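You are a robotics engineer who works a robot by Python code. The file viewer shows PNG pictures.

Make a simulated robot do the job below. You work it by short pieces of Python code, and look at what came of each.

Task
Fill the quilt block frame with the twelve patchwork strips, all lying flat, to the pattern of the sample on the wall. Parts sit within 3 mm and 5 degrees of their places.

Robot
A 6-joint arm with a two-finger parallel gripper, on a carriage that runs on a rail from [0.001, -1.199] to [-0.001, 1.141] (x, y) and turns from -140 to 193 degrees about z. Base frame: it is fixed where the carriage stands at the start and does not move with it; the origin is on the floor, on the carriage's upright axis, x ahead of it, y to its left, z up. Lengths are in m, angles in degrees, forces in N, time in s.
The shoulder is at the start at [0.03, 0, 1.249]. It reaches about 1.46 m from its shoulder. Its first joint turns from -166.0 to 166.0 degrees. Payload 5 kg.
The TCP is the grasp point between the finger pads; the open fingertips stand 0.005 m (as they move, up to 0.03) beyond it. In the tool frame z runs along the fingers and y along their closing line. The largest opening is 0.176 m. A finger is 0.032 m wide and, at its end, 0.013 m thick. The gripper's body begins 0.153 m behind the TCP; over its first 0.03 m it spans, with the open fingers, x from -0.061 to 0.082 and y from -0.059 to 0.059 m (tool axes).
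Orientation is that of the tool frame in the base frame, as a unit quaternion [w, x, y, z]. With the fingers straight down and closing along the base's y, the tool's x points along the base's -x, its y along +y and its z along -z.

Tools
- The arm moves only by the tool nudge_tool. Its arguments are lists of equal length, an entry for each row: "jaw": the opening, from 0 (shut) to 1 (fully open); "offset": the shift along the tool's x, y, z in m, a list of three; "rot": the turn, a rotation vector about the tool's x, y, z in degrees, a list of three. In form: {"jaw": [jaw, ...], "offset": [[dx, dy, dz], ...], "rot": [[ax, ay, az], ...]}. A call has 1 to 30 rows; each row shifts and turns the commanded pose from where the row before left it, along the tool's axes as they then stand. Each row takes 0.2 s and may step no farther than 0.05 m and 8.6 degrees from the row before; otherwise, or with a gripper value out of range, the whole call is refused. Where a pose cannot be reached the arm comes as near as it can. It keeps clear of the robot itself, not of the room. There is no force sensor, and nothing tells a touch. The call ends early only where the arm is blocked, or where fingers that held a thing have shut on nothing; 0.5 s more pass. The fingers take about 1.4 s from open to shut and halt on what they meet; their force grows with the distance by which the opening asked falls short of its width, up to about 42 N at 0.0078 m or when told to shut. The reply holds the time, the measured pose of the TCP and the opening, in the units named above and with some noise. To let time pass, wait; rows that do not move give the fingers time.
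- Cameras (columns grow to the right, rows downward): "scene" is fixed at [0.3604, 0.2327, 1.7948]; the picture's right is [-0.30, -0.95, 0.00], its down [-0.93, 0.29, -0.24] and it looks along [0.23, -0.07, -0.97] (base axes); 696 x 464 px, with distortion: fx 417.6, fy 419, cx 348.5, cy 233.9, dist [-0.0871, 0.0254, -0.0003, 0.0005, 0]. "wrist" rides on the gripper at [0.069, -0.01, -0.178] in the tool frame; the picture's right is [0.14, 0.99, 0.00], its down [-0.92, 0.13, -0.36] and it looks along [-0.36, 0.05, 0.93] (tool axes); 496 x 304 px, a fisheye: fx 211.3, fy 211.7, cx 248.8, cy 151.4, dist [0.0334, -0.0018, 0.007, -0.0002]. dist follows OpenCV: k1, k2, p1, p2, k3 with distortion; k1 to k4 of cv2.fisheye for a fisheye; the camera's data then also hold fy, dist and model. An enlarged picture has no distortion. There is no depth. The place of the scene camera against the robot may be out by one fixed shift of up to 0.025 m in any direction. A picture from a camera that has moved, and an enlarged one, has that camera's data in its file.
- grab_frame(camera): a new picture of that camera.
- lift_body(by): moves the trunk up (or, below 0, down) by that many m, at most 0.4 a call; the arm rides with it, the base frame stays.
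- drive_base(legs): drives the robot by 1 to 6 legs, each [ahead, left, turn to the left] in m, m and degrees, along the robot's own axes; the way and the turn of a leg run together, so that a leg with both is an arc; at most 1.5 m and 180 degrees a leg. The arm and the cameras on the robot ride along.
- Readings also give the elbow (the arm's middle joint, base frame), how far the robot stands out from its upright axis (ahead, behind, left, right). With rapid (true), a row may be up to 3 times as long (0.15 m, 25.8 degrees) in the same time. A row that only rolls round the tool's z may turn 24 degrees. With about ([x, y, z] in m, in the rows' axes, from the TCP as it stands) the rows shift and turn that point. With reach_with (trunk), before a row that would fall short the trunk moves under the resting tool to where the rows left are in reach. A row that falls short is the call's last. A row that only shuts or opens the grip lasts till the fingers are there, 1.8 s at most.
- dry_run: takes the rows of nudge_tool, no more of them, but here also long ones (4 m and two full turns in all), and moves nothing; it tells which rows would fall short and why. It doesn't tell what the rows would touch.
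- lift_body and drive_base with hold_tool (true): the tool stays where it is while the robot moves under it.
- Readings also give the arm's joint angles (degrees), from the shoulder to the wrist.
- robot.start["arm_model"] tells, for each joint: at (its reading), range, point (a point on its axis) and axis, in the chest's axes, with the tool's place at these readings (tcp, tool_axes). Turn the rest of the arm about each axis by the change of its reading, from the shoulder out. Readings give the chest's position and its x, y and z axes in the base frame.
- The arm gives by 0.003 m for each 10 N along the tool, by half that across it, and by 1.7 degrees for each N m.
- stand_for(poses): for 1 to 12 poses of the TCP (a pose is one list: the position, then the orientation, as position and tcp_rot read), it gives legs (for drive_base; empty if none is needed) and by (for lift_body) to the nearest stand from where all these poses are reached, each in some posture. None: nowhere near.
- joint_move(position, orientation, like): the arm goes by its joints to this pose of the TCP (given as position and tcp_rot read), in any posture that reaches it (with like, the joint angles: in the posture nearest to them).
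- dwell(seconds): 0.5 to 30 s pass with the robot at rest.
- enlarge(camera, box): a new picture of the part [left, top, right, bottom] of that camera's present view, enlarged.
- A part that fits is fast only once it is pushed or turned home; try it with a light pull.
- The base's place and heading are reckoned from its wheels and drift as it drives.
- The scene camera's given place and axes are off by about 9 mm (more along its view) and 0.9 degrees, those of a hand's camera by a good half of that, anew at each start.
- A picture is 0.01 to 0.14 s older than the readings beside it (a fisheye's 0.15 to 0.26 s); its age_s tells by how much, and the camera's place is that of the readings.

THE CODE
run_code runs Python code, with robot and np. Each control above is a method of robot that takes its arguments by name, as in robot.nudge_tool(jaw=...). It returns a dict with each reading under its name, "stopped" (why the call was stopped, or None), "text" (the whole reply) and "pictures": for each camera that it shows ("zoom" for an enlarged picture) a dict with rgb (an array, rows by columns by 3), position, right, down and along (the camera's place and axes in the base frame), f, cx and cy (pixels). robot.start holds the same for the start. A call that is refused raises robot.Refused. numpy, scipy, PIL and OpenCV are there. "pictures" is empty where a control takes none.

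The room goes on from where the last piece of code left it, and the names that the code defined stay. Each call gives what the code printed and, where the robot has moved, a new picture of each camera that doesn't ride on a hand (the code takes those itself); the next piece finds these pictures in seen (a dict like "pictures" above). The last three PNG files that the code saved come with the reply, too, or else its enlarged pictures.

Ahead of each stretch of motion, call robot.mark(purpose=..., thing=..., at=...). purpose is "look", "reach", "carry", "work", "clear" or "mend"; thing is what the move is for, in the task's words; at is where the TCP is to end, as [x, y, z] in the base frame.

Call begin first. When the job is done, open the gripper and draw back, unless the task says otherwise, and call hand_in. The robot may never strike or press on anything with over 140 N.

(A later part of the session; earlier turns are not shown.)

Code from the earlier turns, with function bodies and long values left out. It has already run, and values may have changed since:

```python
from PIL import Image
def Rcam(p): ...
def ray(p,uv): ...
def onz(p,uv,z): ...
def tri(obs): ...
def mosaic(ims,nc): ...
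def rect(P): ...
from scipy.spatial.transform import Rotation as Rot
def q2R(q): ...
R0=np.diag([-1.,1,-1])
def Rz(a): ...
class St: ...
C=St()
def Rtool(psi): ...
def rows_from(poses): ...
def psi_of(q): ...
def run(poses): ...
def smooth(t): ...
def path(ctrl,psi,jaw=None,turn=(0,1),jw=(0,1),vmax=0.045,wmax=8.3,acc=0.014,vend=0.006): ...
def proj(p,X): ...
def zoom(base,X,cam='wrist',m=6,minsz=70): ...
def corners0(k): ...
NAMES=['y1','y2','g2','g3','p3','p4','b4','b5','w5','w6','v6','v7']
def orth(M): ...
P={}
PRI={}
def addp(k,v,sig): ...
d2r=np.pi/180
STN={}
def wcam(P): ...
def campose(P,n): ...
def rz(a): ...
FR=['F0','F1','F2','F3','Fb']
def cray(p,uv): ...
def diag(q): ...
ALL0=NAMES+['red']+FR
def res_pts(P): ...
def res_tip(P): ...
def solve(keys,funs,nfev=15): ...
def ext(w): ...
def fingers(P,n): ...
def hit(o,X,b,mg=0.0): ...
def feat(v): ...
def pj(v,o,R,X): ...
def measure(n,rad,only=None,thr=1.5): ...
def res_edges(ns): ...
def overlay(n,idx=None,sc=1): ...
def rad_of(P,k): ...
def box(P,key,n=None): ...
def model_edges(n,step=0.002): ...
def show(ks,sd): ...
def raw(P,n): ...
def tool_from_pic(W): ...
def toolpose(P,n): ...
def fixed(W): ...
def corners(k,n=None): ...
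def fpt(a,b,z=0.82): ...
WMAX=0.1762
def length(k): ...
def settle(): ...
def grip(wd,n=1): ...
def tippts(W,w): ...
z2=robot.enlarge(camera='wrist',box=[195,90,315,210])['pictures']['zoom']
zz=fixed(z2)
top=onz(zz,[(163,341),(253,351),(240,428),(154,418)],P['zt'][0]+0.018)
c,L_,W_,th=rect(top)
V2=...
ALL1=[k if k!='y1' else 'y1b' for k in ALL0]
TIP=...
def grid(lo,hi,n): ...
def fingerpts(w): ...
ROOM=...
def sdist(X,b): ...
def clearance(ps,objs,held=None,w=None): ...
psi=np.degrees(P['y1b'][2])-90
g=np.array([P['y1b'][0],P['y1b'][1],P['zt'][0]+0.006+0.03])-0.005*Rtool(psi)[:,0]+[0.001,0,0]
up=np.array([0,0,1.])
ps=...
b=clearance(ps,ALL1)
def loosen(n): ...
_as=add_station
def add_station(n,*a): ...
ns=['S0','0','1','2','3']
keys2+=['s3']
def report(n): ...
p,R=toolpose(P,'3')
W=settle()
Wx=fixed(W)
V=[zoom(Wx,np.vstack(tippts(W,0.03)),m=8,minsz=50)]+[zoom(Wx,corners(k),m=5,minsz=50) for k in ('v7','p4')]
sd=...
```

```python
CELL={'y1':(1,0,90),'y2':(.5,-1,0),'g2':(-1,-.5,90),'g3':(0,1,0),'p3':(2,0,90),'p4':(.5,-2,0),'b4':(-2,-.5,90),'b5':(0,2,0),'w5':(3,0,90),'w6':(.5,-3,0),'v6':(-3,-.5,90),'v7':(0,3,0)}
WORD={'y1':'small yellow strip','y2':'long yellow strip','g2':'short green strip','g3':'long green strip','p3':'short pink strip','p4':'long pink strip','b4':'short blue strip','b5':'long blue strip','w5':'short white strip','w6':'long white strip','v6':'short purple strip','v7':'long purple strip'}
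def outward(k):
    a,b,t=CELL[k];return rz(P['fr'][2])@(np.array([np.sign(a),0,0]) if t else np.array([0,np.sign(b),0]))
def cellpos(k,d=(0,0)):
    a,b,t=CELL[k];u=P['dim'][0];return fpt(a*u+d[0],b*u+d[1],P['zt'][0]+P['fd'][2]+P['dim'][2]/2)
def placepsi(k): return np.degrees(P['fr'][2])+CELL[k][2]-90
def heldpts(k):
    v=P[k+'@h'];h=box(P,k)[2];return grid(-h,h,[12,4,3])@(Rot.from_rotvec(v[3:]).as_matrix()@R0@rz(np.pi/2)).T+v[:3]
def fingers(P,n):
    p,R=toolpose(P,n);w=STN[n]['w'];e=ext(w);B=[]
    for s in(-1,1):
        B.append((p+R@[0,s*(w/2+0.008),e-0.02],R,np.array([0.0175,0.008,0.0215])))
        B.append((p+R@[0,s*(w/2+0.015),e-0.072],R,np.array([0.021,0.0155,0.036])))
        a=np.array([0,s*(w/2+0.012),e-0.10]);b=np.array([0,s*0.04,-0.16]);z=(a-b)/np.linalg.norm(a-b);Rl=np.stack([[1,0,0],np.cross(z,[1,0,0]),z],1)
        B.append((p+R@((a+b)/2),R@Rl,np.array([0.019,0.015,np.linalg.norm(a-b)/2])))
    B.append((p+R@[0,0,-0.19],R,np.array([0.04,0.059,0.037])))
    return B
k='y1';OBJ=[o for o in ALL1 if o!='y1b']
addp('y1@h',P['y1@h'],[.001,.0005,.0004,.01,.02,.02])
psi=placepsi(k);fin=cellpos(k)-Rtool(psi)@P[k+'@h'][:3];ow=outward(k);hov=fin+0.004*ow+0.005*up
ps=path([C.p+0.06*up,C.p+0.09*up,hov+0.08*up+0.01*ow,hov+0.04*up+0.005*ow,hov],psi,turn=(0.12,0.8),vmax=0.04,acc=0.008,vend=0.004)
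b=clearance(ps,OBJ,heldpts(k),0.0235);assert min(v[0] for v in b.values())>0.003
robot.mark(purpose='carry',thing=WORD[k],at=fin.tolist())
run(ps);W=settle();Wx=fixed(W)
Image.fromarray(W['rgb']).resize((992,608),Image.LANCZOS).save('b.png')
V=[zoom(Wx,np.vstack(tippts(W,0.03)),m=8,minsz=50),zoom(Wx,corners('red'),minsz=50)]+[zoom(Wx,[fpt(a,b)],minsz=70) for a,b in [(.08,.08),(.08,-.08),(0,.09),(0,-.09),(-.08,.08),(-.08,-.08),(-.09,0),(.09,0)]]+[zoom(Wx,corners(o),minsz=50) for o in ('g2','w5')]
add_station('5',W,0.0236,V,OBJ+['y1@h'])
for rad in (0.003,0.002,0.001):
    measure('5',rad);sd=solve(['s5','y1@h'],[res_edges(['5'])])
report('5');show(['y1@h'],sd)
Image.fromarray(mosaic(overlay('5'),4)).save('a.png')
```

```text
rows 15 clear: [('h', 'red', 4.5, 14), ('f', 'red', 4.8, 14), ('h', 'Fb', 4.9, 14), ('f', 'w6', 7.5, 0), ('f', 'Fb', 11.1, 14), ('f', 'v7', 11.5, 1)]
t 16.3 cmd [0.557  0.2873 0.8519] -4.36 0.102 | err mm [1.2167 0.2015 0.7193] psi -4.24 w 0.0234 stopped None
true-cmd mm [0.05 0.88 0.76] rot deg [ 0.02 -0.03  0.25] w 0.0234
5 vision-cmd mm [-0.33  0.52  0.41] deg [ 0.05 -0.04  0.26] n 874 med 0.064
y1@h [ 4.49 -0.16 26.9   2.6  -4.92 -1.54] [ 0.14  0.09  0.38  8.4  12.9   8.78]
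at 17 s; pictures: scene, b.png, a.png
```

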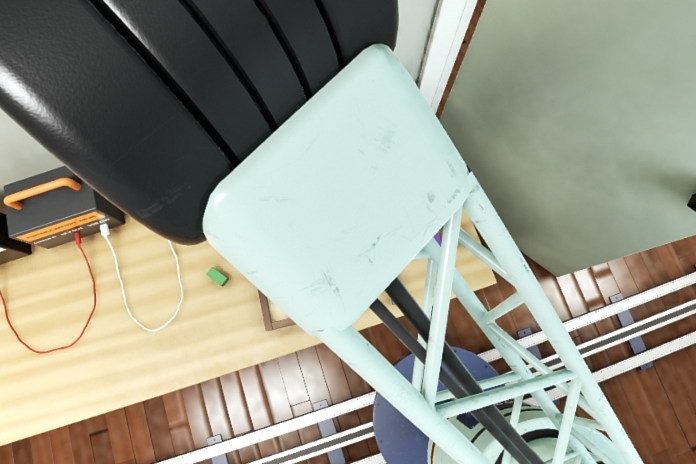

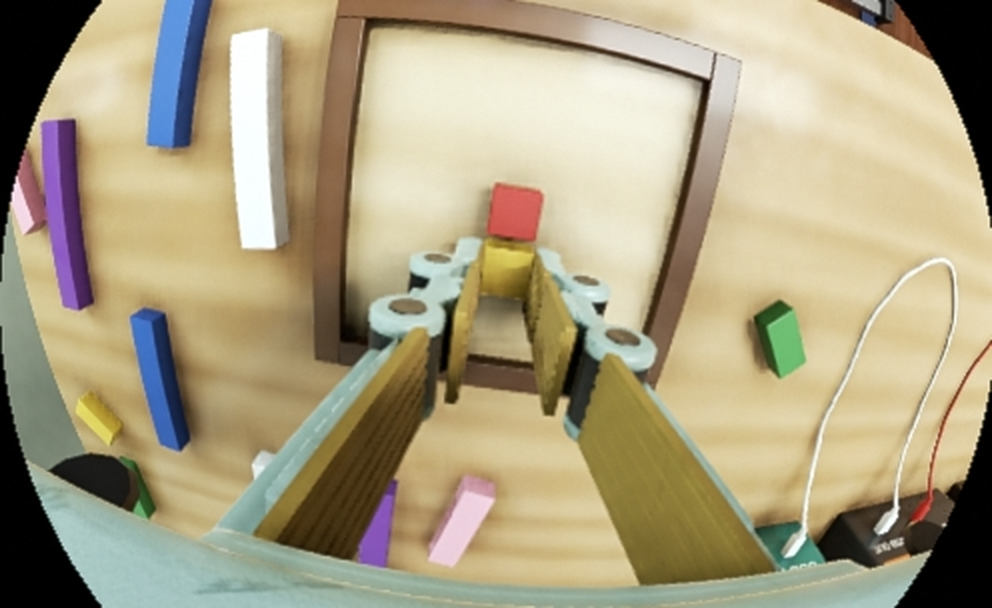

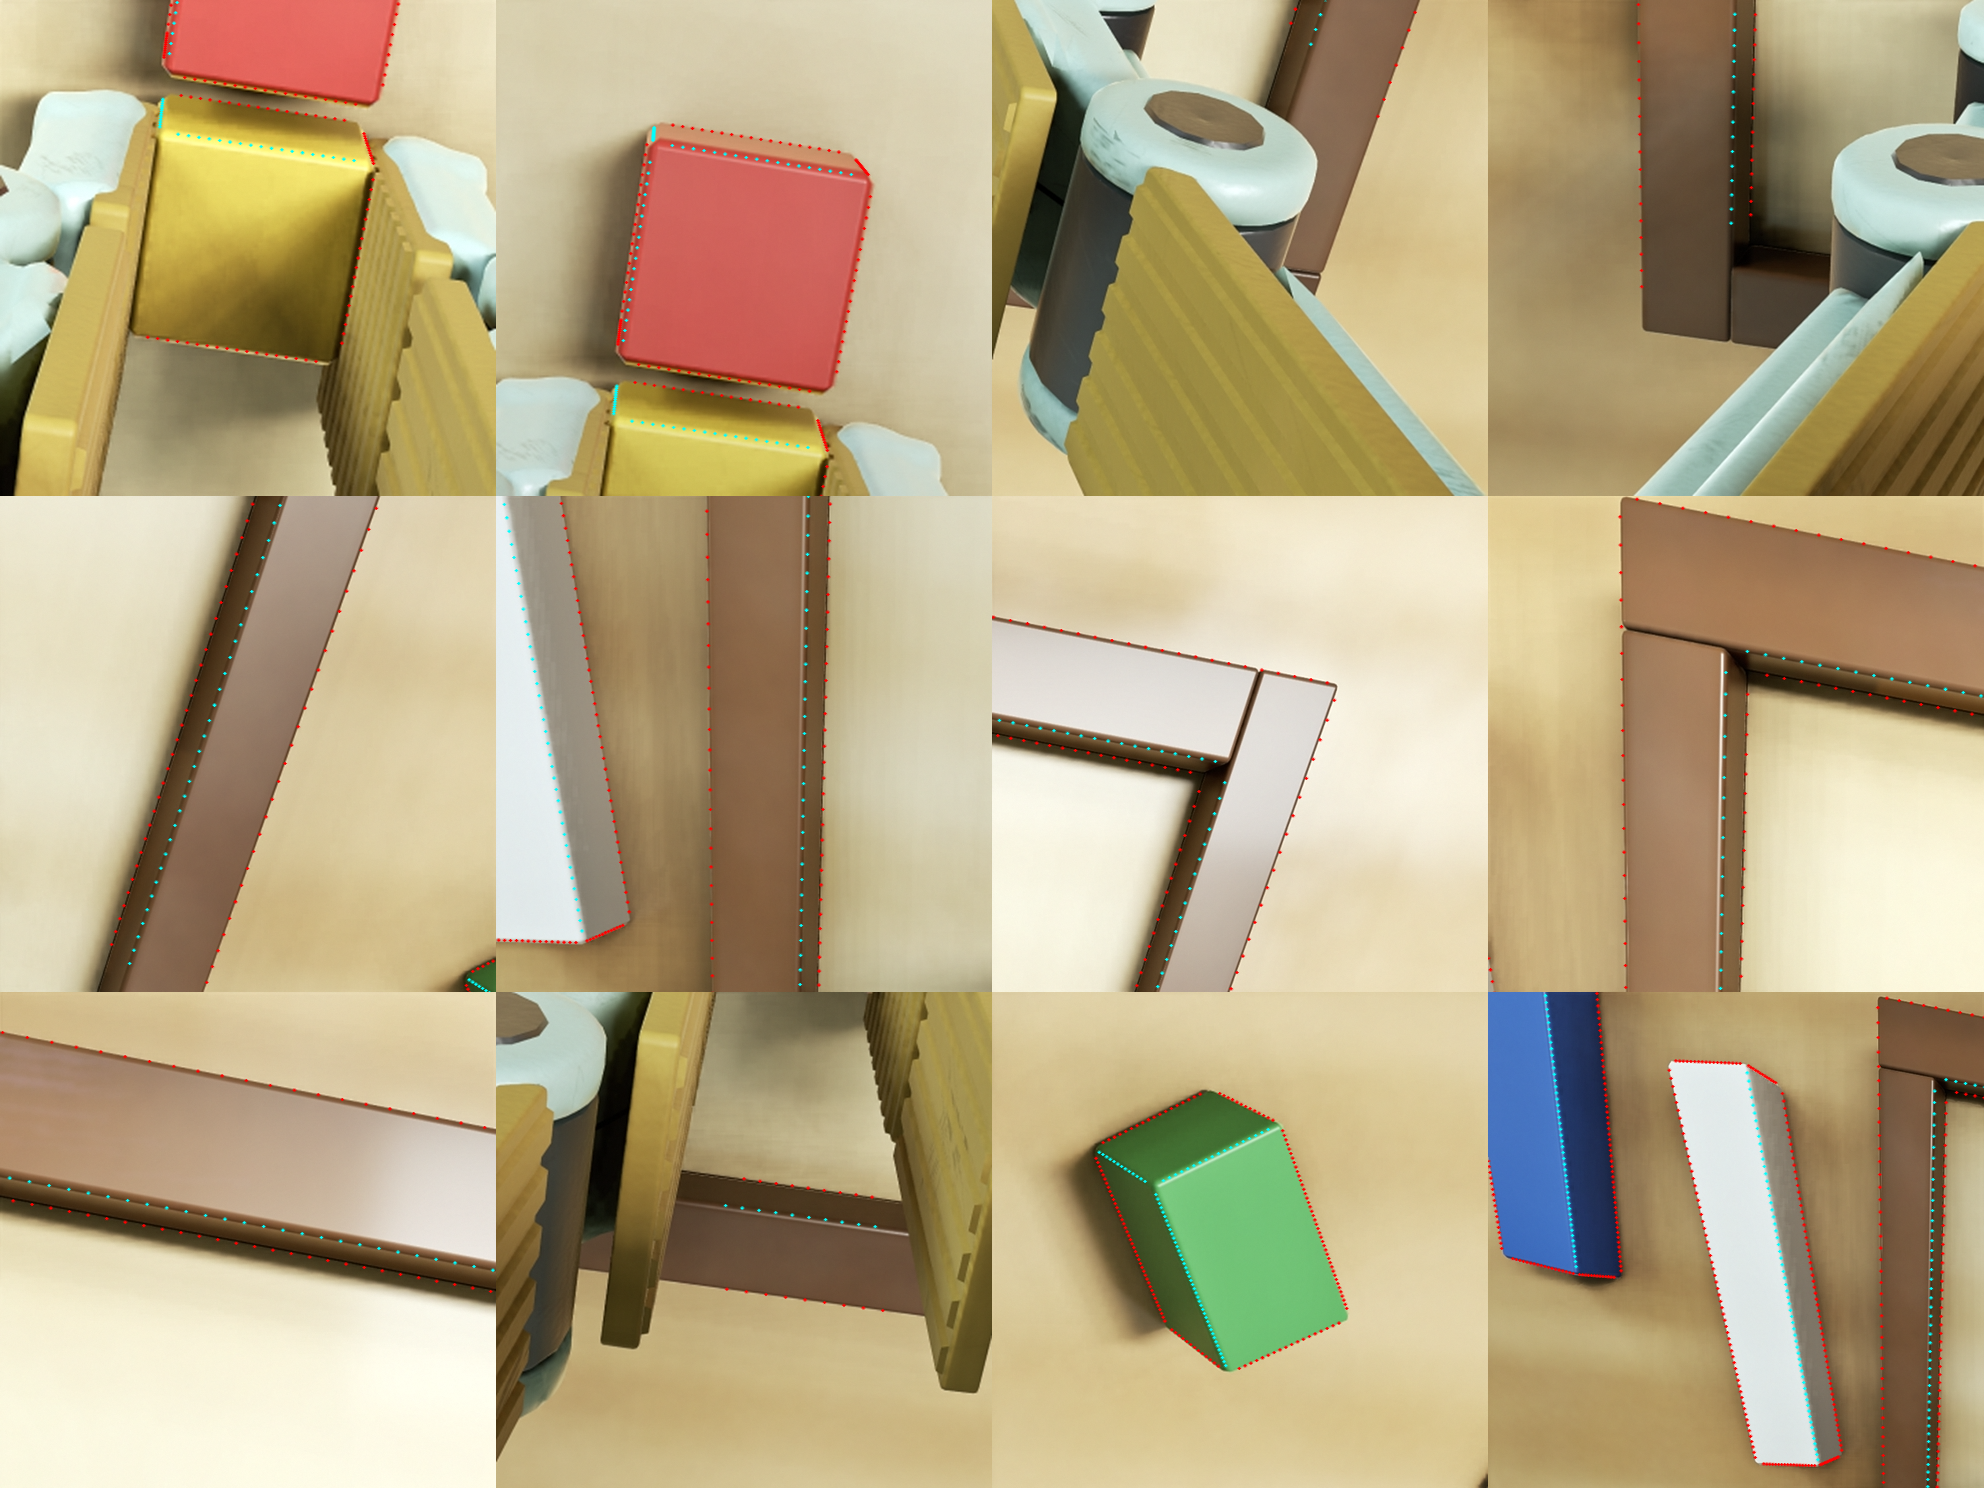

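```python
print(C.r['elbow'],np.linalg.norm(np.array(C.r['elbow'])-campose(P,'S0')[0]),campose(P,'S0')[0])
_me=model_edges
def model_edges(n,step=0.002):
    o,R,E=_me(n,step);return o,R,[e for e in E if not(e[0][0]=='F' and e[2][2]==-1)]
ns=['S0','0','1','2','3','5'];keys2+=['s5','y1@h']
for rad in (0.0012,0.001):
    for n in ns: measure(n,rad)
    sd=solve(keys2,[res_edges(ns),res_tip],10)
show([k for k in keys2 if k not in NAMES],sd)
for n in ns[1:]: report(n)
def inframe(key,n=None):
    c,R,h=box(P,key,n);Rf=rz(P['fr'][2]);k=key[:2]
    d=Rf.T@(c-cellpos(k))*1000;a=np.degrees(np.arctan2(R[1,0],R[0,0])-P['fr'][2])-CELL[k][2];a=(a+90)%180-90
    return d,a
print(inframe('y1@h','5'))
for m in STN['5']['meas']:
    if m['k'] in('red','y1@h') and m['vi']==1:
        A=STN['5']['A'];sel=(A['ki']==A['ks'].index(m['k']))&(A['sg']==m['sg']).all(1);print(m['k'],m['sg'],np.median(raw(P,'5')[sel])*1000)
Image.fromarray(overlay('5',[1],3)[0]).save('a.png');Image.fromarray(overlay('5',[7],2)[0]).save('b.png')
```

```text
[0.4818, 0.2456, 1.6493] 0.1786118950487364 [0.3573 0.2209 1.775 ]
sc [ -3.16 -10.99 -20.03   4.93  -1.05  15.28] [1.04 1.11 1.42 0.91 0.97 1.29]
wc [ -5.79  -2.63   6.9   -5.05   2.52 -16.19] [0.26 0.22 0.53 0.92 0.94 1.2 ]
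zt [797.45] [0.75]
fr [524.71 289.88 -76.33] [0.49 0.52 1.41]
fd [ 84.27 100.23  13.7   10.14] [0.15 0.18 0.21 0.24]
red [524.61 289.94 -72.29] [0.49 0.52 4.94]
s0 [ 0.18 -0.03 -0.2   0.13 -0.81  0.22] [0.59 0.68 0.46 0.84 0.99 0.77]
s1 [0.27 0.12 0.29 0.21 0.59 0.02] [0.38 0.38 0.37 0.87 0.95 0.76]
tip0 [176.2    4.94] [0.37 0.29]
tip1 [52.58 29.45] [0.35 0.76]
pw [15.8] [0.11]
dim [24.02  0.39 18.05] [0.04 0.05 0.1 ]
r [1.69 0.63] [0.09 0.19]
rd [-0.19  0.2 ] [0.06 0.23]
y1b [728.71 166.89 332.53] [0.45 0.4  5.48]
s2 [0.85 0.58 0.6  0.06 0.57 0.07] [0.37 0.37 0.38 0.85 0.97 0.77]
tip2 [40.41 29.77] [0.33 0.77]
s3 [-1.05 -0.26 -0.31 -1.21  0.78 -0.79] [0.41 0.45 0.39 1.24 1.22 0.86]
s5 [-0.22 -0.28 -0.33  0.78  0.33  0.03] [0.47 0.49 0.38 0.93 1.21 0.8 ]
y1@h [ 4.46 -0.11 26.9  -2.1   4.34 -1.36] [ 0.21  0.14  0.38  8.4  14.16  8.93]
0 vision-cmd mm [ 0.4  -0.22  0.27] deg [-0.04 -0.03  0.06] n 1559 med 0.067
1 vision-cmd mm [-0.21  0.05 -0.38] deg [ 0.06  0.03 -0.05] n 1126 med 0.056
2 vision-cmd mm [-0.6   0.78 -0.51] deg [-0.27 -0.19  0.11] n 855 med 0.059
3 vision-cmd mm [-0.65  0.53  0.09] deg [-0.02  0.19  0.07] n 536 med 0.108
5 vision-cmd mm [-0.17  0.59  0.43] deg [ 0.06 -0.01  0.25] n 658 med 0.047
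(array([3.6867, 0.3636, 5.2332]), np.float64(0.3399944520258913))
red [ 0. -1. -1.] -0.12572743290764588
red [0. 1. 1.] -0.042145105668264016
red [-1.  0. -1.] 0.06040256928000831
red [1. 0. 1.] -0.03865798826177677
red [-1.  1.  0.] 0.00967608021618582
red [ 1. -1.  0.] -0.06659808217006151
y1@h [ 0.  1. -1.] -0.014439935833149894
y1@h [1. 1. 0.] 0.009238072056446268
at 17 s; pictures: a.png, b.png
```

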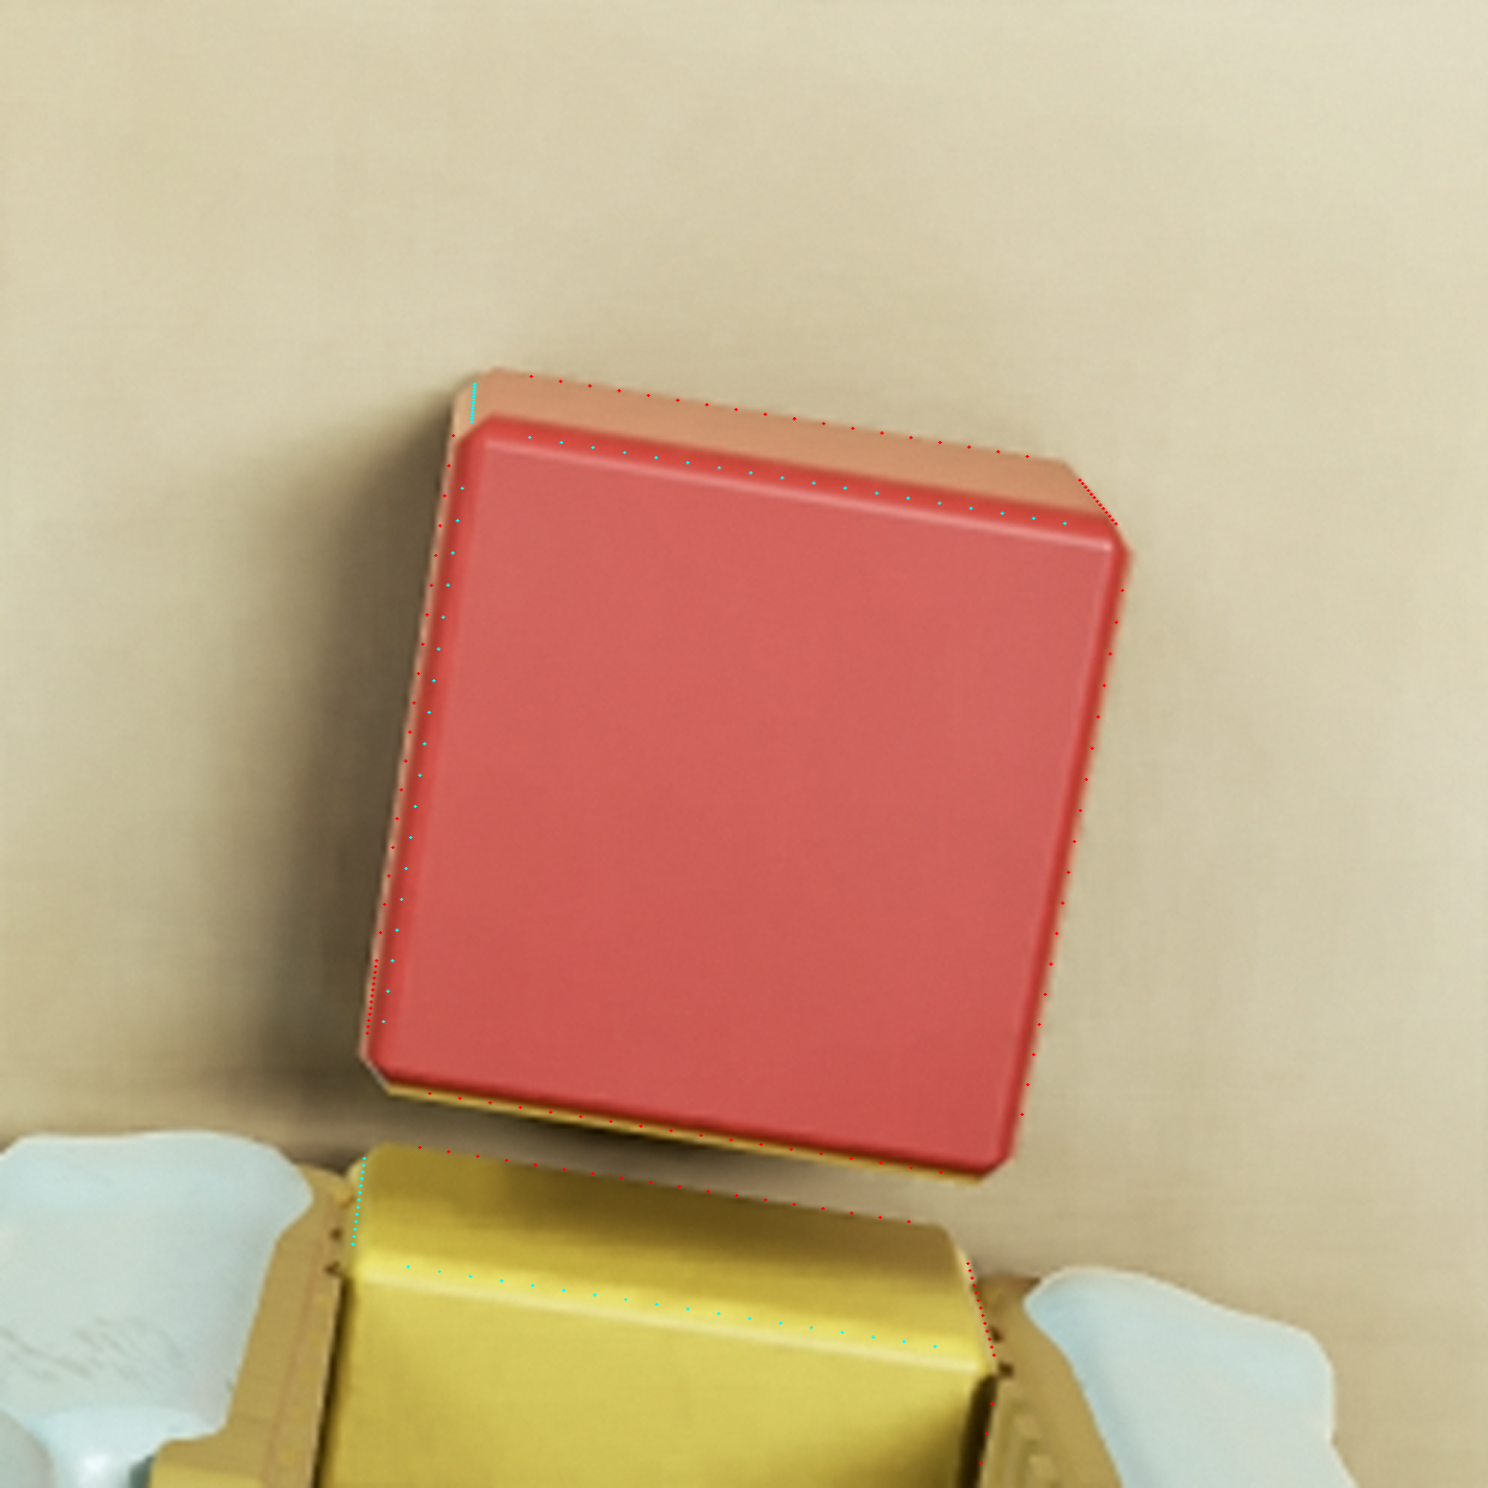

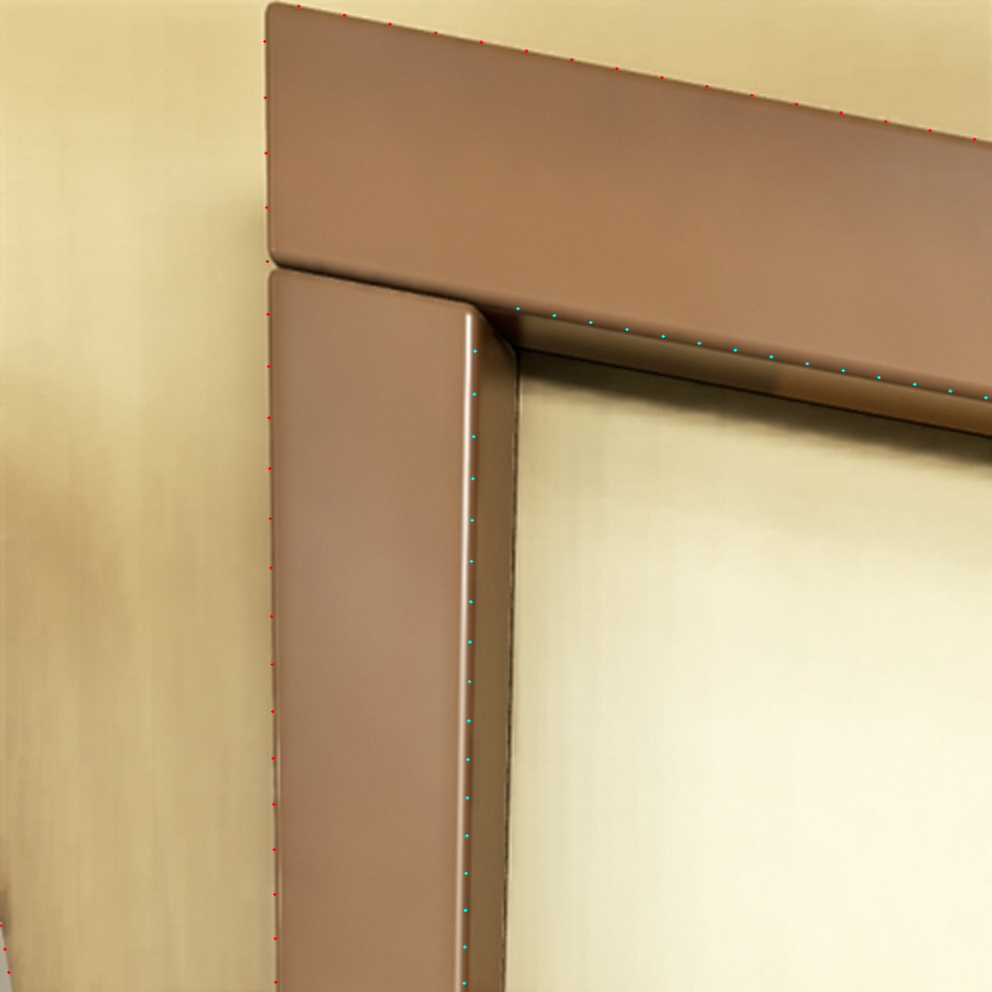

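```python
addp('ch',[0.001,0.0004],[.0003,.0002])
def raw(P,n):
    A=STN[n]['A'];o,R=campose(P,n);B=[box(P,k,n) for k in A['ks']];ch=np.array([P['ch'][int(k[0]=='F')] for k in A['ks']])[A['ki']]
    c=np.array([b[0] for b in B])[A['ki']];Rb=np.array([b[1] for b in B])[A['ki']];h=np.array([b[2] for b in B])[A['ki']]
    a=c+np.einsum('nij,nj->ni',Rb,A['sg']*h);e=Rb[np.arange(len(c)),:,A['ax']]
    nn=np.cross(A['d']@R.T,e);nn/=np.linalg.norm(nn,axis=1,keepdims=True)
    nl=np.sort(abs(np.einsum('nij,ni->nj',Rb,nn)),1)[:,1]
    return -((a-o)*nn).sum(1)*A['sn']+ch*nl
keys2=[k for k in keys2 if k!='r']+['ch']
sd=solve(keys2,[res_edges(ns),res_tip],10);show(['dim','ch','rd','fd','fr','red','zt','y1@h'],sd)
for n in ns[1:]: report(n)
k='y1'
def seat_delta(k,n,want=(0,0,0.0001)):
    d,a=inframe(k+'@h',n);print('now off',d.round(2),round(a,2))
    return C.p+rz(P['fr'][2])@(np.array(want)-d/1000),C.psi-a
tp,tpsi=seat_delta(k,'5',(-0.0002,0,0.0001))
def line(tp,tpsi,fr=(0.45,0.85,1.0),jaw=None):
    return [(C.p+(tp-C.p)*f,C.psi+(tpsi-C.psi)*f,C.jaw if jaw is None else jaw) for f in fr]
robot.mark(purpose='carry',thing=WORD[k],at=tp.tolist())
run(line(tp,tpsi))
CNT=[5]
def look_frame(objs,w,free,heldk=None,extra=(),rads=(0.002,0.0012,0.0008),W=None):
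    W=W or settle();Wx=fixed(W);CNT[0]+=1;n=str(CNT[0]);V=[]
    if heldk:
        p,R=tool_from_pic(W);L=length(heldk);m=int(np.ceil(L/0.05));x=P[heldk+'@h'][0]
        for y in (np.arange(m)-(m-1)/2)*((L-0.024)/max(m-1,1)): V.append(zoom(Wx,[p+R@[x,y,P[heldk+'@h'][2]]],minsz=66))
    V+=[zoom(Wx,corners('red'),minsz=66)]+[zoom(Wx,[fpt(a,b)],minsz=76) for a,b in [(.08,.08),(.08,-.08),(0,.085),(0,-.085),(-.08,.08),(-.08,-.08),(-.085,0),(.085,0)]]+[zoom(Wx,corners(o),minsz=50) for o in extra]
    add_station(n,W,w,V,objs)
    for rad in rads:
        measure(n,rad);sd=solve(['s'+n]+list(free),[res_edges([n])])
    report(n);show(free,sd);return n
n=look_frame(OBJ+['y1@h'],0.0235,['y1@h'],'y1')
print(inframe('y1@h',n))
Image.fromarray(overlay(n,[0],2)[0]).save('a.png')
```

```text
dim [24.01  0.5  17.98] [0.04 0.04 0.1 ]
ch [1.06 0.43] [0.06 0.18]
rd [-0.17  0.16] [0.06 0.21]
fd [ 84.28 100.21  13.75  10.04] [0.15 0.18 0.2  0.25]
fr [524.7  289.87 -76.38] [0.49 0.52 1.41]
red [524.58 289.92 -72.31] [0.49 0.52 4.87]
zt [797.58] [0.75]
y1@h [ 4.45 -0.12 26.93 -1.57  0.65 -1.3 ] [ 0.21  0.14  0.39  8.2  14.06  9.12]
0 vision-cmd mm [ 0.42 -0.22  0.28] deg [-0.03 -0.04  0.06] n 1559 med 0.055
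1 vision-cmd mm [-0.21  0.07 -0.38] deg [ 0.07  0.02 -0.04] n 1126 med 0.043
2 vision-cmd mm [-0.61  0.78 -0.52] deg [-0.27 -0.18  0.11] n 855 med 0.041
3 vision-cmd mm [-0.68  0.51  0.12] deg [-0.02  0.21  0.05] n 536 med 0.083
5 vision-cmd mm [-0.14  0.59  0.41] deg [ 0.06 -0.    0.25] n 658 med 0.042
now off [3.73 0.36 5.05] 0.34
t 17.5 cmd [0.553  0.2872 0.8469] -4.7 0.102 | err mm [-0.7335 -0.1365 -0.8319] psi -4.7 w 0.0234 stopped None
true-cmd mm [0.41 0.42 1.43] rot deg [0.14 0.04 0.1 ] w 0.0234
6 vision-cmd mm [-0.34  0.13  0.23] deg [0.09 0.03 0.06] n 347 med 0.04
y1@h [ 4.38 -0.11 26.84  0.55  6.13 -1.26] [ 0.19  0.11  0.39  9.8  19.8  10.33]
(array([-0.3145, -0.4153,  0.0182]), np.float64(-0.18677040417216517))
at 18 s; pictures: scene, a.png
```

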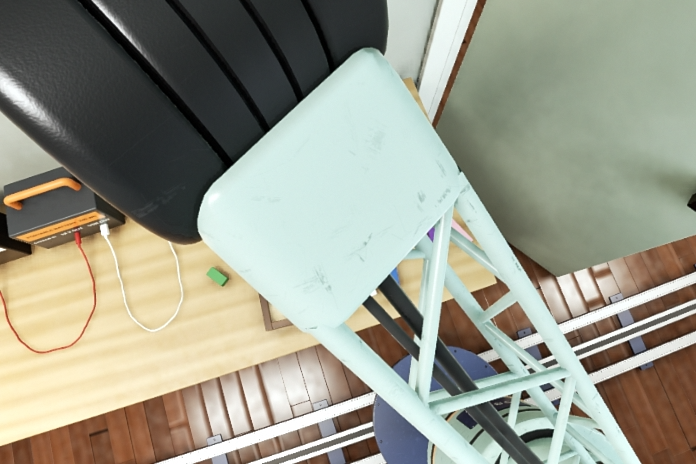

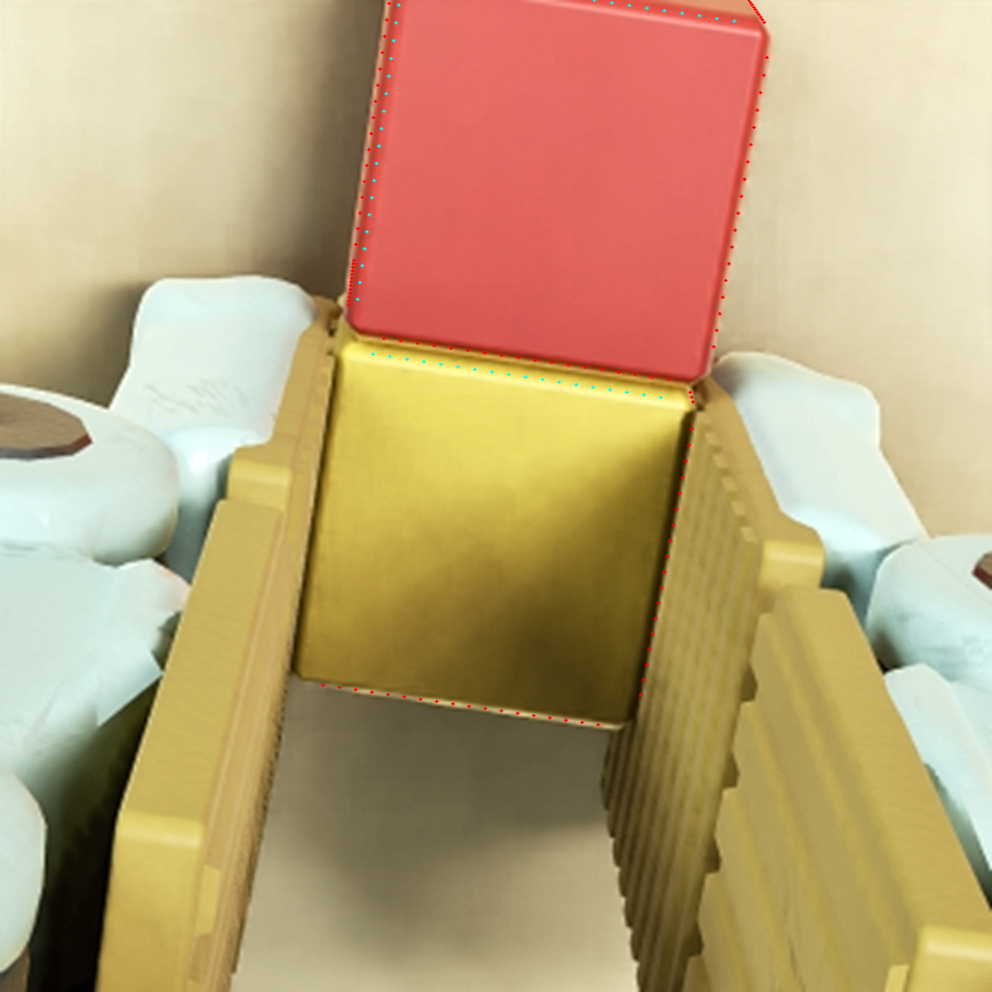

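```python
def ext(w): return 0.0299-(FL[0]-np.sqrt(FL[0]**2-(w/2-FL[1])**2))
FL=[0.105,0.02]
def release(k,n,dw=0.012):
    global OBJ
    c,R,h=box(P,k+'@h',n)
    robot.mark(purpose='clear',thing=WORD[k],at=C.p.tolist())
    wd=min(WMAX,length(k)+dw);grip(wd)
    addp(k+'@f',[c[0],c[1],np.arctan2(R[1,0],R[0,0])],[.0005,.0005,.01]);OBJ=OBJ+[k+'@f']
    W=robot.grab_frame(camera='wrist')['pictures']['wrist']
    n2=look_frame(OBJ,C.r['grip_width'],[k+'@f'],k,W=W,rads=(0.0012,0.0008));print('placed',k,inframe(k+'@f'));return n2
def side(k): return float(np.sign(-outward(k)@Rtool(placepsi(k))[:,0]))
def grasp_pose(k,tipz=0.006,off=0.0055,key=None):
    v=P[key or k];psi=np.degrees(v[2])-90
    return np.array([v[0],v[1],P['zt'][0]+tipz+ext(length(k))])-side(k)*off*Rtool(psi)[:,0],psi
def plan_reach(k,g,psi,ow=np.zeros(3),dw=0.014,h=0.06,turn=(0.12,0.8)):
    ps=path([C.p+0.8*h*up+0.003*ow,C.p+h*up+0.005*ow,g+(h+0.02)*up,g+h*up,g],psi,min(1,(length(k)+dw)/WMAX),turn=turn,jw=(0.3,0.301),vmax=0.045,acc=0.008,vend=0.004)
    return ps,clearance(ps,OBJ)
def look_pick(k,extra,key=None):
    key=key or k
    W=settle();Wx=fixed(W);CNT[0]+=1;n=str(CNT[0]);w=C.r['grip_width']
    V=[zoom(Wx,t,minsz=66) for t in tippts(W,w-0.015)]+[zoom(Wx,corners(o),m=5,minsz=50) for o in [key]+list(extra)]
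    add_station(n,W,w,V,OBJ)
    for rad in (0.003,0.002,0.001):
        measure(n,rad);sd=solve(['s'+n],[res_edges([n])])
    report(n);p,R=toolpose(P,n);c,Rb,h=box(P,key);A=STN[n]['A']
    print('piece in tool mm',(R.T@(c-p)*1000).round(2),'fit',{o:(int((A['ki']==i).sum()),round(float(np.median(abs(raw(P,n)[A['ki']==i])))*1000,2)) for i,o in enumerate(A['ks'])})
    Image.fromarray(mosaic(overlay(n,[0,1,2]),3)).save('a.png');return n
n=release('y1',n)
Image.fromarray(overlay(n,[0])[0]).save('b.png')
k='y2';g,psi=grasp_pose(k);ps,b=plan_reach(k,g,psi,outward('y1'))
assert min(v[0] for kk,v in b.items() if v[1]>1)>0.004
robot.mark(purpose='reach',thing=WORD[k],at=g.tolist());run(ps)
n=look_pick(k,['g3','b5','v6'])
```

```text
t 18.8 cmd [0.553  0.2872 0.8469] -4.7 0.202 | err mm [-0.7335 -0.1365 -0.9319] psi -4.7 w 0.0354 stopped None
7 vision-cmd mm [-0.44  0.08  0.22] deg [0.1  0.01 0.05] n 372 med 0.049
y1@f [ 548.36  287.96 1508.79] [0.14 0.09 6.83]
placed y1 (array([-0.2822, -0.107 ,  0.    ]), np.float64(0.8235531824671085))
rows 15 clear: [('f', 'y1@f', 4.3, 1), ('f', 'red', 5.1, 1), ('f', 'y2', 6.7, 13), ('f', 'Fb', 7.7, 0), ('f', 'g3', 9.9, 14), ('f', 'F3', 38.9, 1)]
t 22.3 cmd [ 0.7269 -0.0771  0.8334] -41.44 0.349 | err mm [-0.0656 -0.3774 -0.208 ] psi -41.47 w 0.0618 stopped None
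true-cmd mm [-1.42  0.87  0.38] rot deg [-0.07  0.06  0.13] w 0.0618
8 vision-cmd mm [-0.39  0.32 -0.07] deg [-0.05  0.07  0.07] n 381 med 0.07
piece in tool mm [ 4.99  0.06 26.77] fit {'b5': (108, 0.03), 'g3': (29, 0.14), 'p3': (21, 0.05), 'v6': (62, 0.07), 'y2': (161, 0.08)}
at 23 s; pictures: scene, b.png, a.png
```

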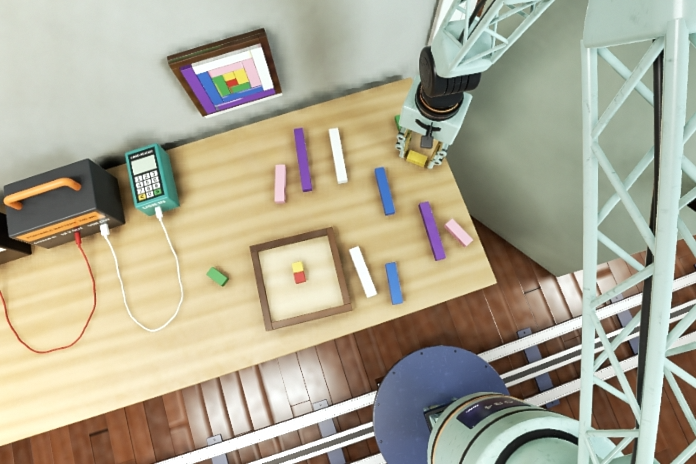

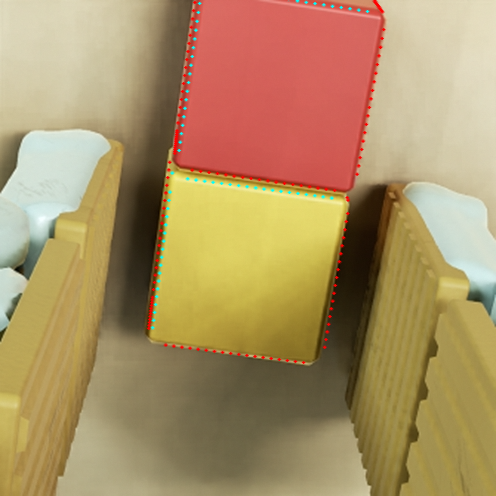

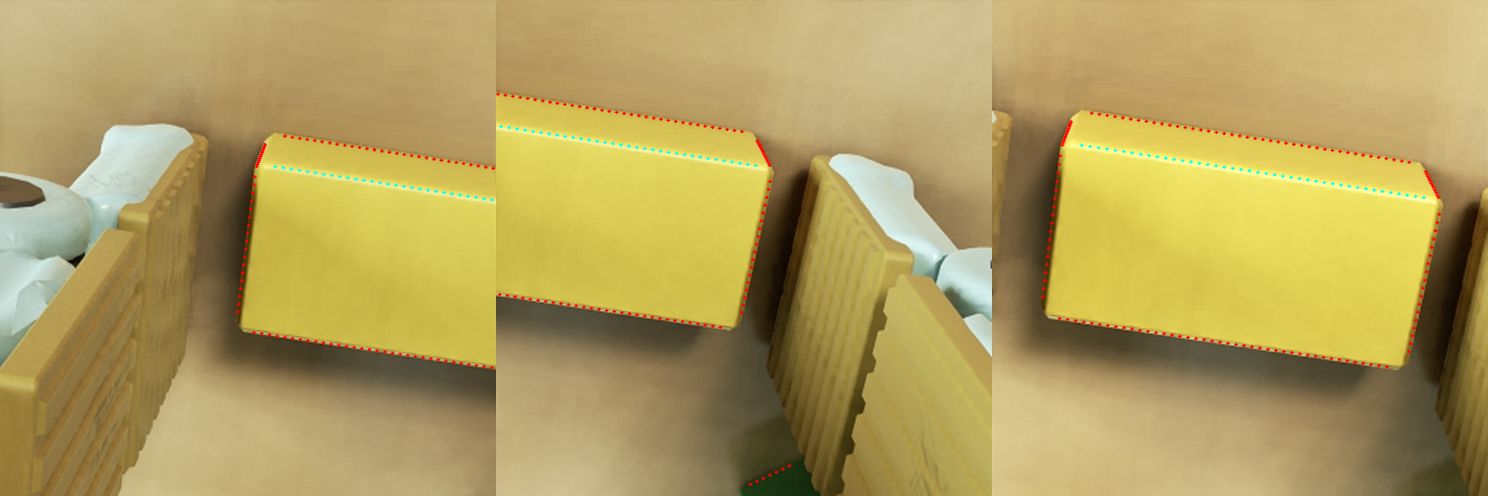

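```python
def placed(): return [o for o in OBJ if '@f' in o]
def reprior(keys,s=(.0004,.0004,.008)):
    for o in keys: addp(o,P[o],s)
def look_scene(fn='c.png'):
    CNT[0]+=1;n='S'+str(CNT[0])
    V=[robot.enlarge(camera='scene',box=[u-58,v-39,u+58,v+39])['pictures']['zoom'] for u,v in [(297,262),(303,295)]]
    STN[n]=dict(views=V,objs=placed()+['red']+FR);reprior(placed())
    addp('sc',P['sc'],[.0001]*3+[.0001]*3)
    for rad in (0.0012,0.001):
        measure(n,rad);sd=solve(placed(),[res_edges([n])])
    A=STN[n]['A'];x=raw(P,n);print('scene: frame resid',[round(float(np.median(x[A['ki']==i]))*1000,2) for i,o in enumerate(A['ks']) if o[0]=='F']);status()
    if fn: Image.fromarray(mosaic([v['rgb'] for v in V],2)).save(fn)
    return n
def status(): print('; '.join('%s %.2f %.2f %.2fdeg'%(o[:2],*inframe(o)[0][:2],inframe(o)[1]) for o in placed()))
def take(k,n,key=None,sq=0.0055):
    global OBJ
    key=key or k;p,R=toolpose(P,n);v=R.T@(box(P,key)[0]-p)
    robot.mark(purpose='reach',thing=WORD[k],at=C.p.tolist());grip(length(k)-sq)
    assert abs(C.r['grip_width']-length(k))<0.003
    addp(k+'@h',[v[0],-0.0001,v[2],0,0,0],[.0008,.0005,.0005,.008,.02,.01]);OBJ=[o for o in OBJ if o!=key]
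def carry(k,out=0.003,high=0.005,h=0.07,lim=0.002,turn=(0.12,0.8),ctrl=None):
    psi=placepsi(k);fin=cellpos(k)-Rtool(psi)@P[k+'@h'][:3];ow=outward(k);hov=fin+out*ow+high*up;h2=h-high+0.005
    ps=path((ctrl or [C.p+h*up,C.p+(h+0.02)*up])+[hov+h2*up+0.01*ow,hov+0.7*h2*up+0.006*ow,hov],psi,turn=turn,vmax=0.045,acc=0.008,vend=0.003)
    b=clearance(ps,OBJ,heldpts(k),length(k));assert min(v[0] for v in b.values())>lim
    print('top z',max(q[0][2] for q in ps))
    robot.mark(purpose='carry',thing=WORD[k],at=fin.tolist());run(ps)
    reprior(placed(),(.0002,.0002,.005))
    n=look_frame(OBJ+[k+'@h'],length(k),[k+'@h'],k,rads=(0.003,0.002,0.0012,0.0008));print('held',inframe(k+'@h',n))
    m=int(np.ceil(length(k)/0.05));Image.fromarray(mosaic(overlay(n,range(m+1)),min(m+1,3))).save('a.png');return n
look_scene()
take('y2',n);n=carry('y2')
```

```text
scene: frame resid [0.0, 1.0, 0.01, 0.03]
y1 -0.52 -0.41 0.50deg
t 23.6 cmd [ 0.7269 -0.0771  0.8334] -41.44 0.239 | err mm [-0.9656 -0.7774  0.992 ] psi -41.47 w 0.048 stopped None
rows 16 clear: [('h', 'y1@f', 3.0, 15), ('h', 'red', 3.6, 15), ('f', 'y1@f', 4.0, 15), ('f', 'red', 4.3, 15), ('h', 'Fb', 5.0, 15), ('f', 'Fb', 10.9, 15)]
top z 0.9112999507283276
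t 27.3 cmd [0.5343 0.257  0.8521] -94.38 0.239 | err mm [ 0.8674 -0.4429 -0.9824] psi -94.3 w 0.048 stopped None
true-cmd mm [ 0.89 -0.23  0.42] rot deg [-0.01  0.12  0.16] w 0.048
10 vision-cmd mm [-0.13  0.13  0.01] deg [-0.02  0.1   0.1 ] n 418 med 0.052
y2@h [ 4.91 -0.23 26.7  -0.48 11.74  0.03] [ 0.17  0.13  0.46  7.21 15.45  4.75]
held (array([-0.3187, -2.9736,  5.0757]), np.float64(0.1012358996792102))
at 28 s; pictures: scene, c.png, a.png
```

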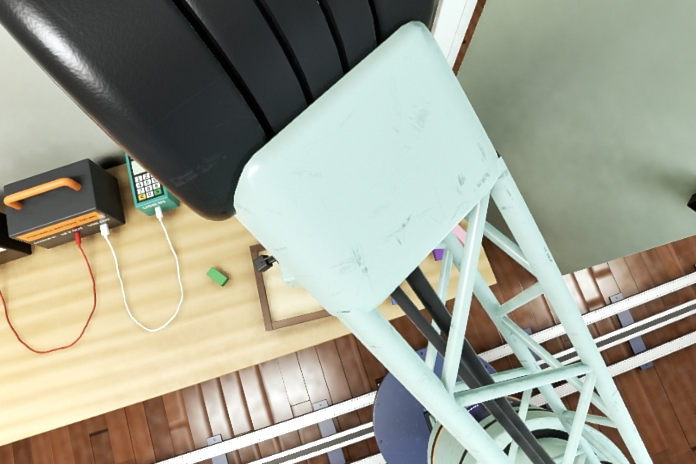

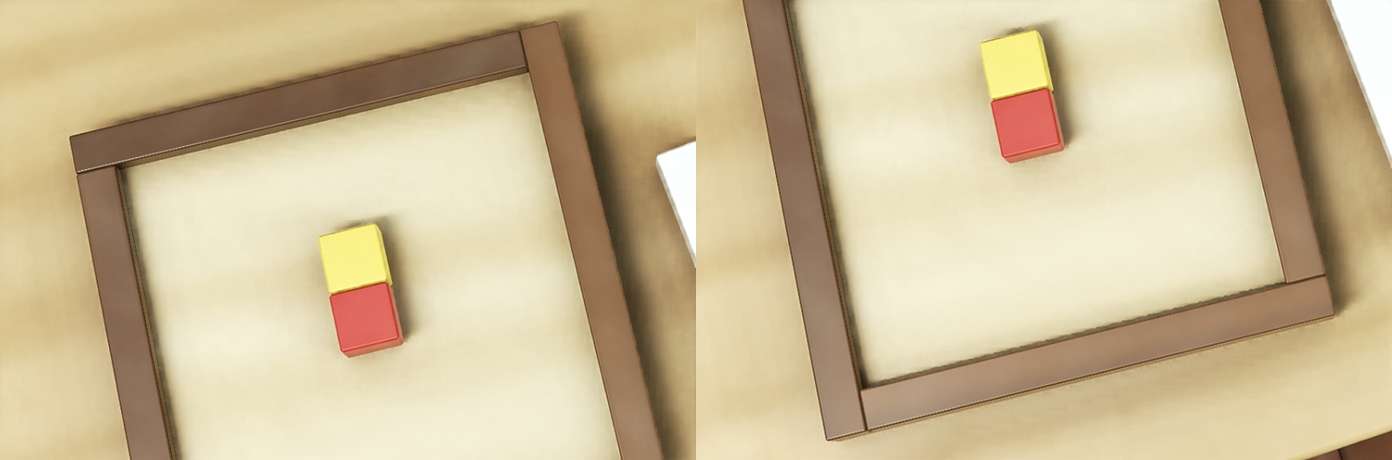

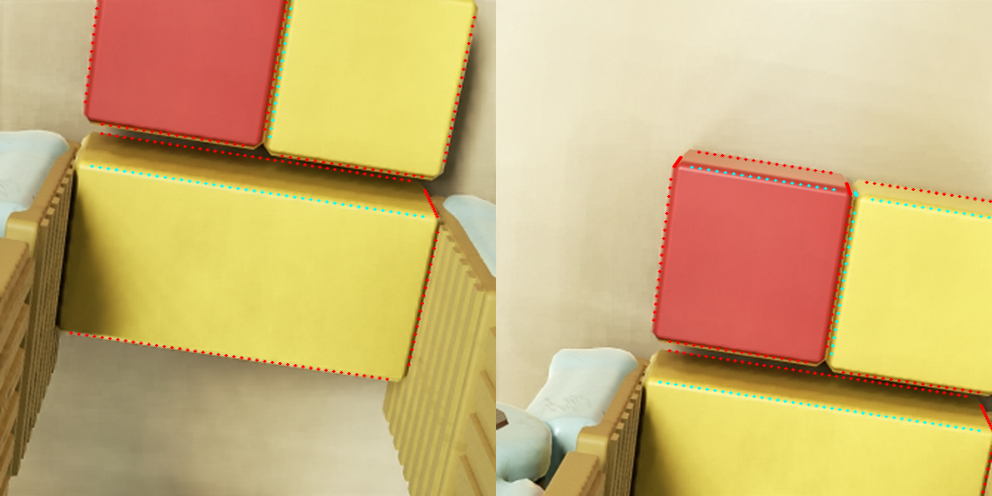

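```python
def seat(k,n,want,fr=(0.45,0.85,1.0)):
    tp,tpsi=seat_delta(k,n,np.array(want)/1000)
    robot.mark(purpose='carry',thing=WORD[k],at=tp.tolist());run(line(tp,tpsi,fr))
    n=look_frame(OBJ+[k+'@h'],length(k),[k+'@h'],k);d,a=inframe(k+'@h',n);print('seated',d.round(2),round(a,2))
    m=int(np.ceil(length(k)/0.05));Image.fromarray(mosaic(overlay(n,range(m+1)),min(m+1,3))).save('b.png')
    return n,d-np.array(want),a
def goto(k,prev,extra,tipz=0.006,lim=0.004,off=0.0055,**kw):
    g,psi=grasp_pose(k,tipz,off);ps,b=plan_reach(k,g,psi,outward(prev),**kw);print('top z',max(q[0][2] for q in ps))
    assert min(v[0] for kk,v in b.items() if v[1]>2)>lim and min(v[0] for v in b.values())>0.0003
    robot.mark(purpose='reach',thing=WORD[k],at=g.tolist());run(ps)
    return look_pick(k,extra)
n,e,a=seat('y2',n,(0,0.2,0.1))
assert abs(e).max()<0.6 and abs(a)<0.6
release('y2',n)
n=goto('g2','y2',['red'],h=0.05)
```

```text
now off [-0.32 -2.97  5.08] 0.1
t 28.7 cmd [0.5349 0.2602 0.8471] -94.48 0.239 | err mm [ 0.0075  0.9171 -0.3067] psi -94.3 w 0.048 stopped None
true-cmd mm [-0.93 -1.24  1.2 ] rot deg [0.06 0.21 0.2 ] w 0.048
11 vision-cmd mm [-1.01 -0.16  0.01] deg [-0.01  0.16  0.18] n 379 med 0.059
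y2@h [ 4.82 -0.23 26.77 -0.43 -0.36  0.41] [ 0.2   0.12  0.48  7.73 19.41  5.91]
seated [-0.88 -0.24  0.03] 0.05
Traceback (most recent call last):
  File "code26", line 14, in <module>
    assert abs(e).max()<0.6 and abs(a)<0.6
           ^^^^^^^^^^^^^^^^^^^^^^^^^^^^^^^
AssertionError
at 29 s; pictures: scene, b.png
```

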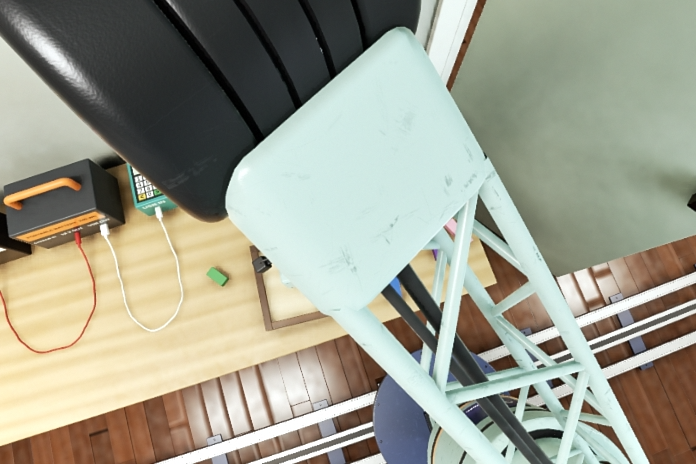

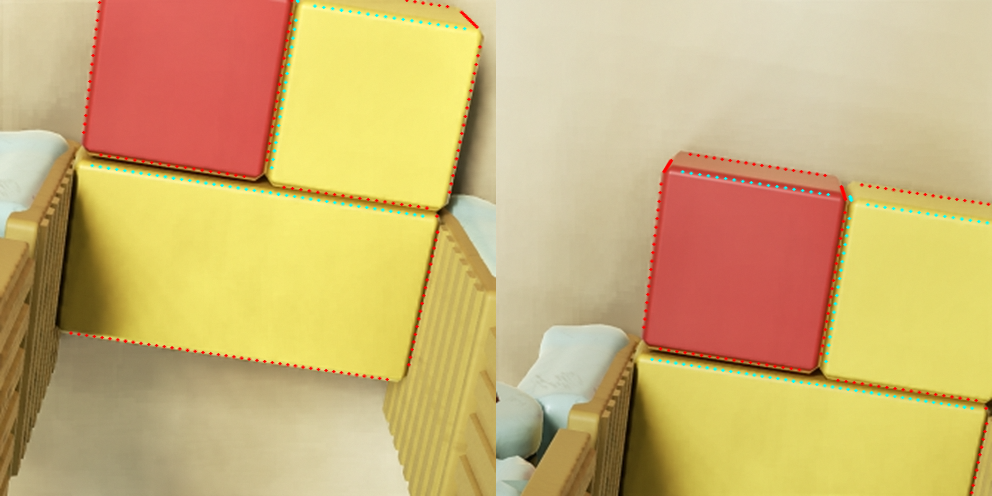

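```python
n,e,a=seat('y2',n,(0,0.2,0.1),fr=(1.0,))
assert abs(e).max()<0.6 and abs(a)<0.6
release('y2',n)
n=goto('g2','y2',['red'],h=0.05)
```

```text
now off [-0.88 -0.24  0.03] 0.05
t 29.5 cmd [0.5358 0.2606 0.8472] -94.53 0.239 | err mm [-0.9064  0.0452  0.3222] psi -94.3 w 0.048 stopped None
true-cmd mm [-0.42 -0.91 -0.19] rot deg [-0.    0.16  0.29] w 0.048
12 vision-cmd mm [-0.7  -0.15 -0.01] deg [0.04 0.08 0.24] n 370 med 0.04
y2@h [ 4.84 -0.2  26.77 -0.32  0.22  0.83] [ 0.21  0.14  0.48  7.75 19.52  6.04]
seated [0.36 0.28 0.09] 0.04
t 30.8 cmd [0.5358 0.2606 0.8472] -94.53 0.338 | err mm [-0.8064  0.0452  0.3222] psi -94.78 w 0.0595 stopped None
13 vision-cmd mm [-0.75 -0.21  0.06] deg [ 0.05  0.08 -0.25] n 393 med 0.053
y2@f [535.13 265.05 -79.57] [0.09 0.09 5.54]
placed y2 (array([0.2848, 0.0562, 0.    ]), np.float64(-0.18273543477079102))
rows 12 clear: [('f', 'red', 4.5, 1), ('f', 'y2@f', 4.8, 1), ('f', 'g2', 6.5, 10), ('f', 'y1@f', 7.8, 0), ('f', 'Fb', 8.3, 0), ('f', 'F3', 28.1, 0)]
top z 0.8918213245350224
t 33.7 cmd [0.5856 0.48   0.8334] -53.01 0.349 | err mm [-0.3523  0.2225  1.092 ] psi -52.87 w 0.0625 stopped None
true-cmd mm [-0.5  -0.71  0.43] rot deg [-0.12 -0.03  0.18] w 0.0625
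14 vision-cmd mm [-0.85  0.88  1.64] deg [-0.13 -0.01  0.23] n 162 med 0.063
piece in tool mm [-6.66  0.15 28.49] fit {'g2': (162, 0.06)}
at 34 s; pictures: scene, b.png, a.png
```

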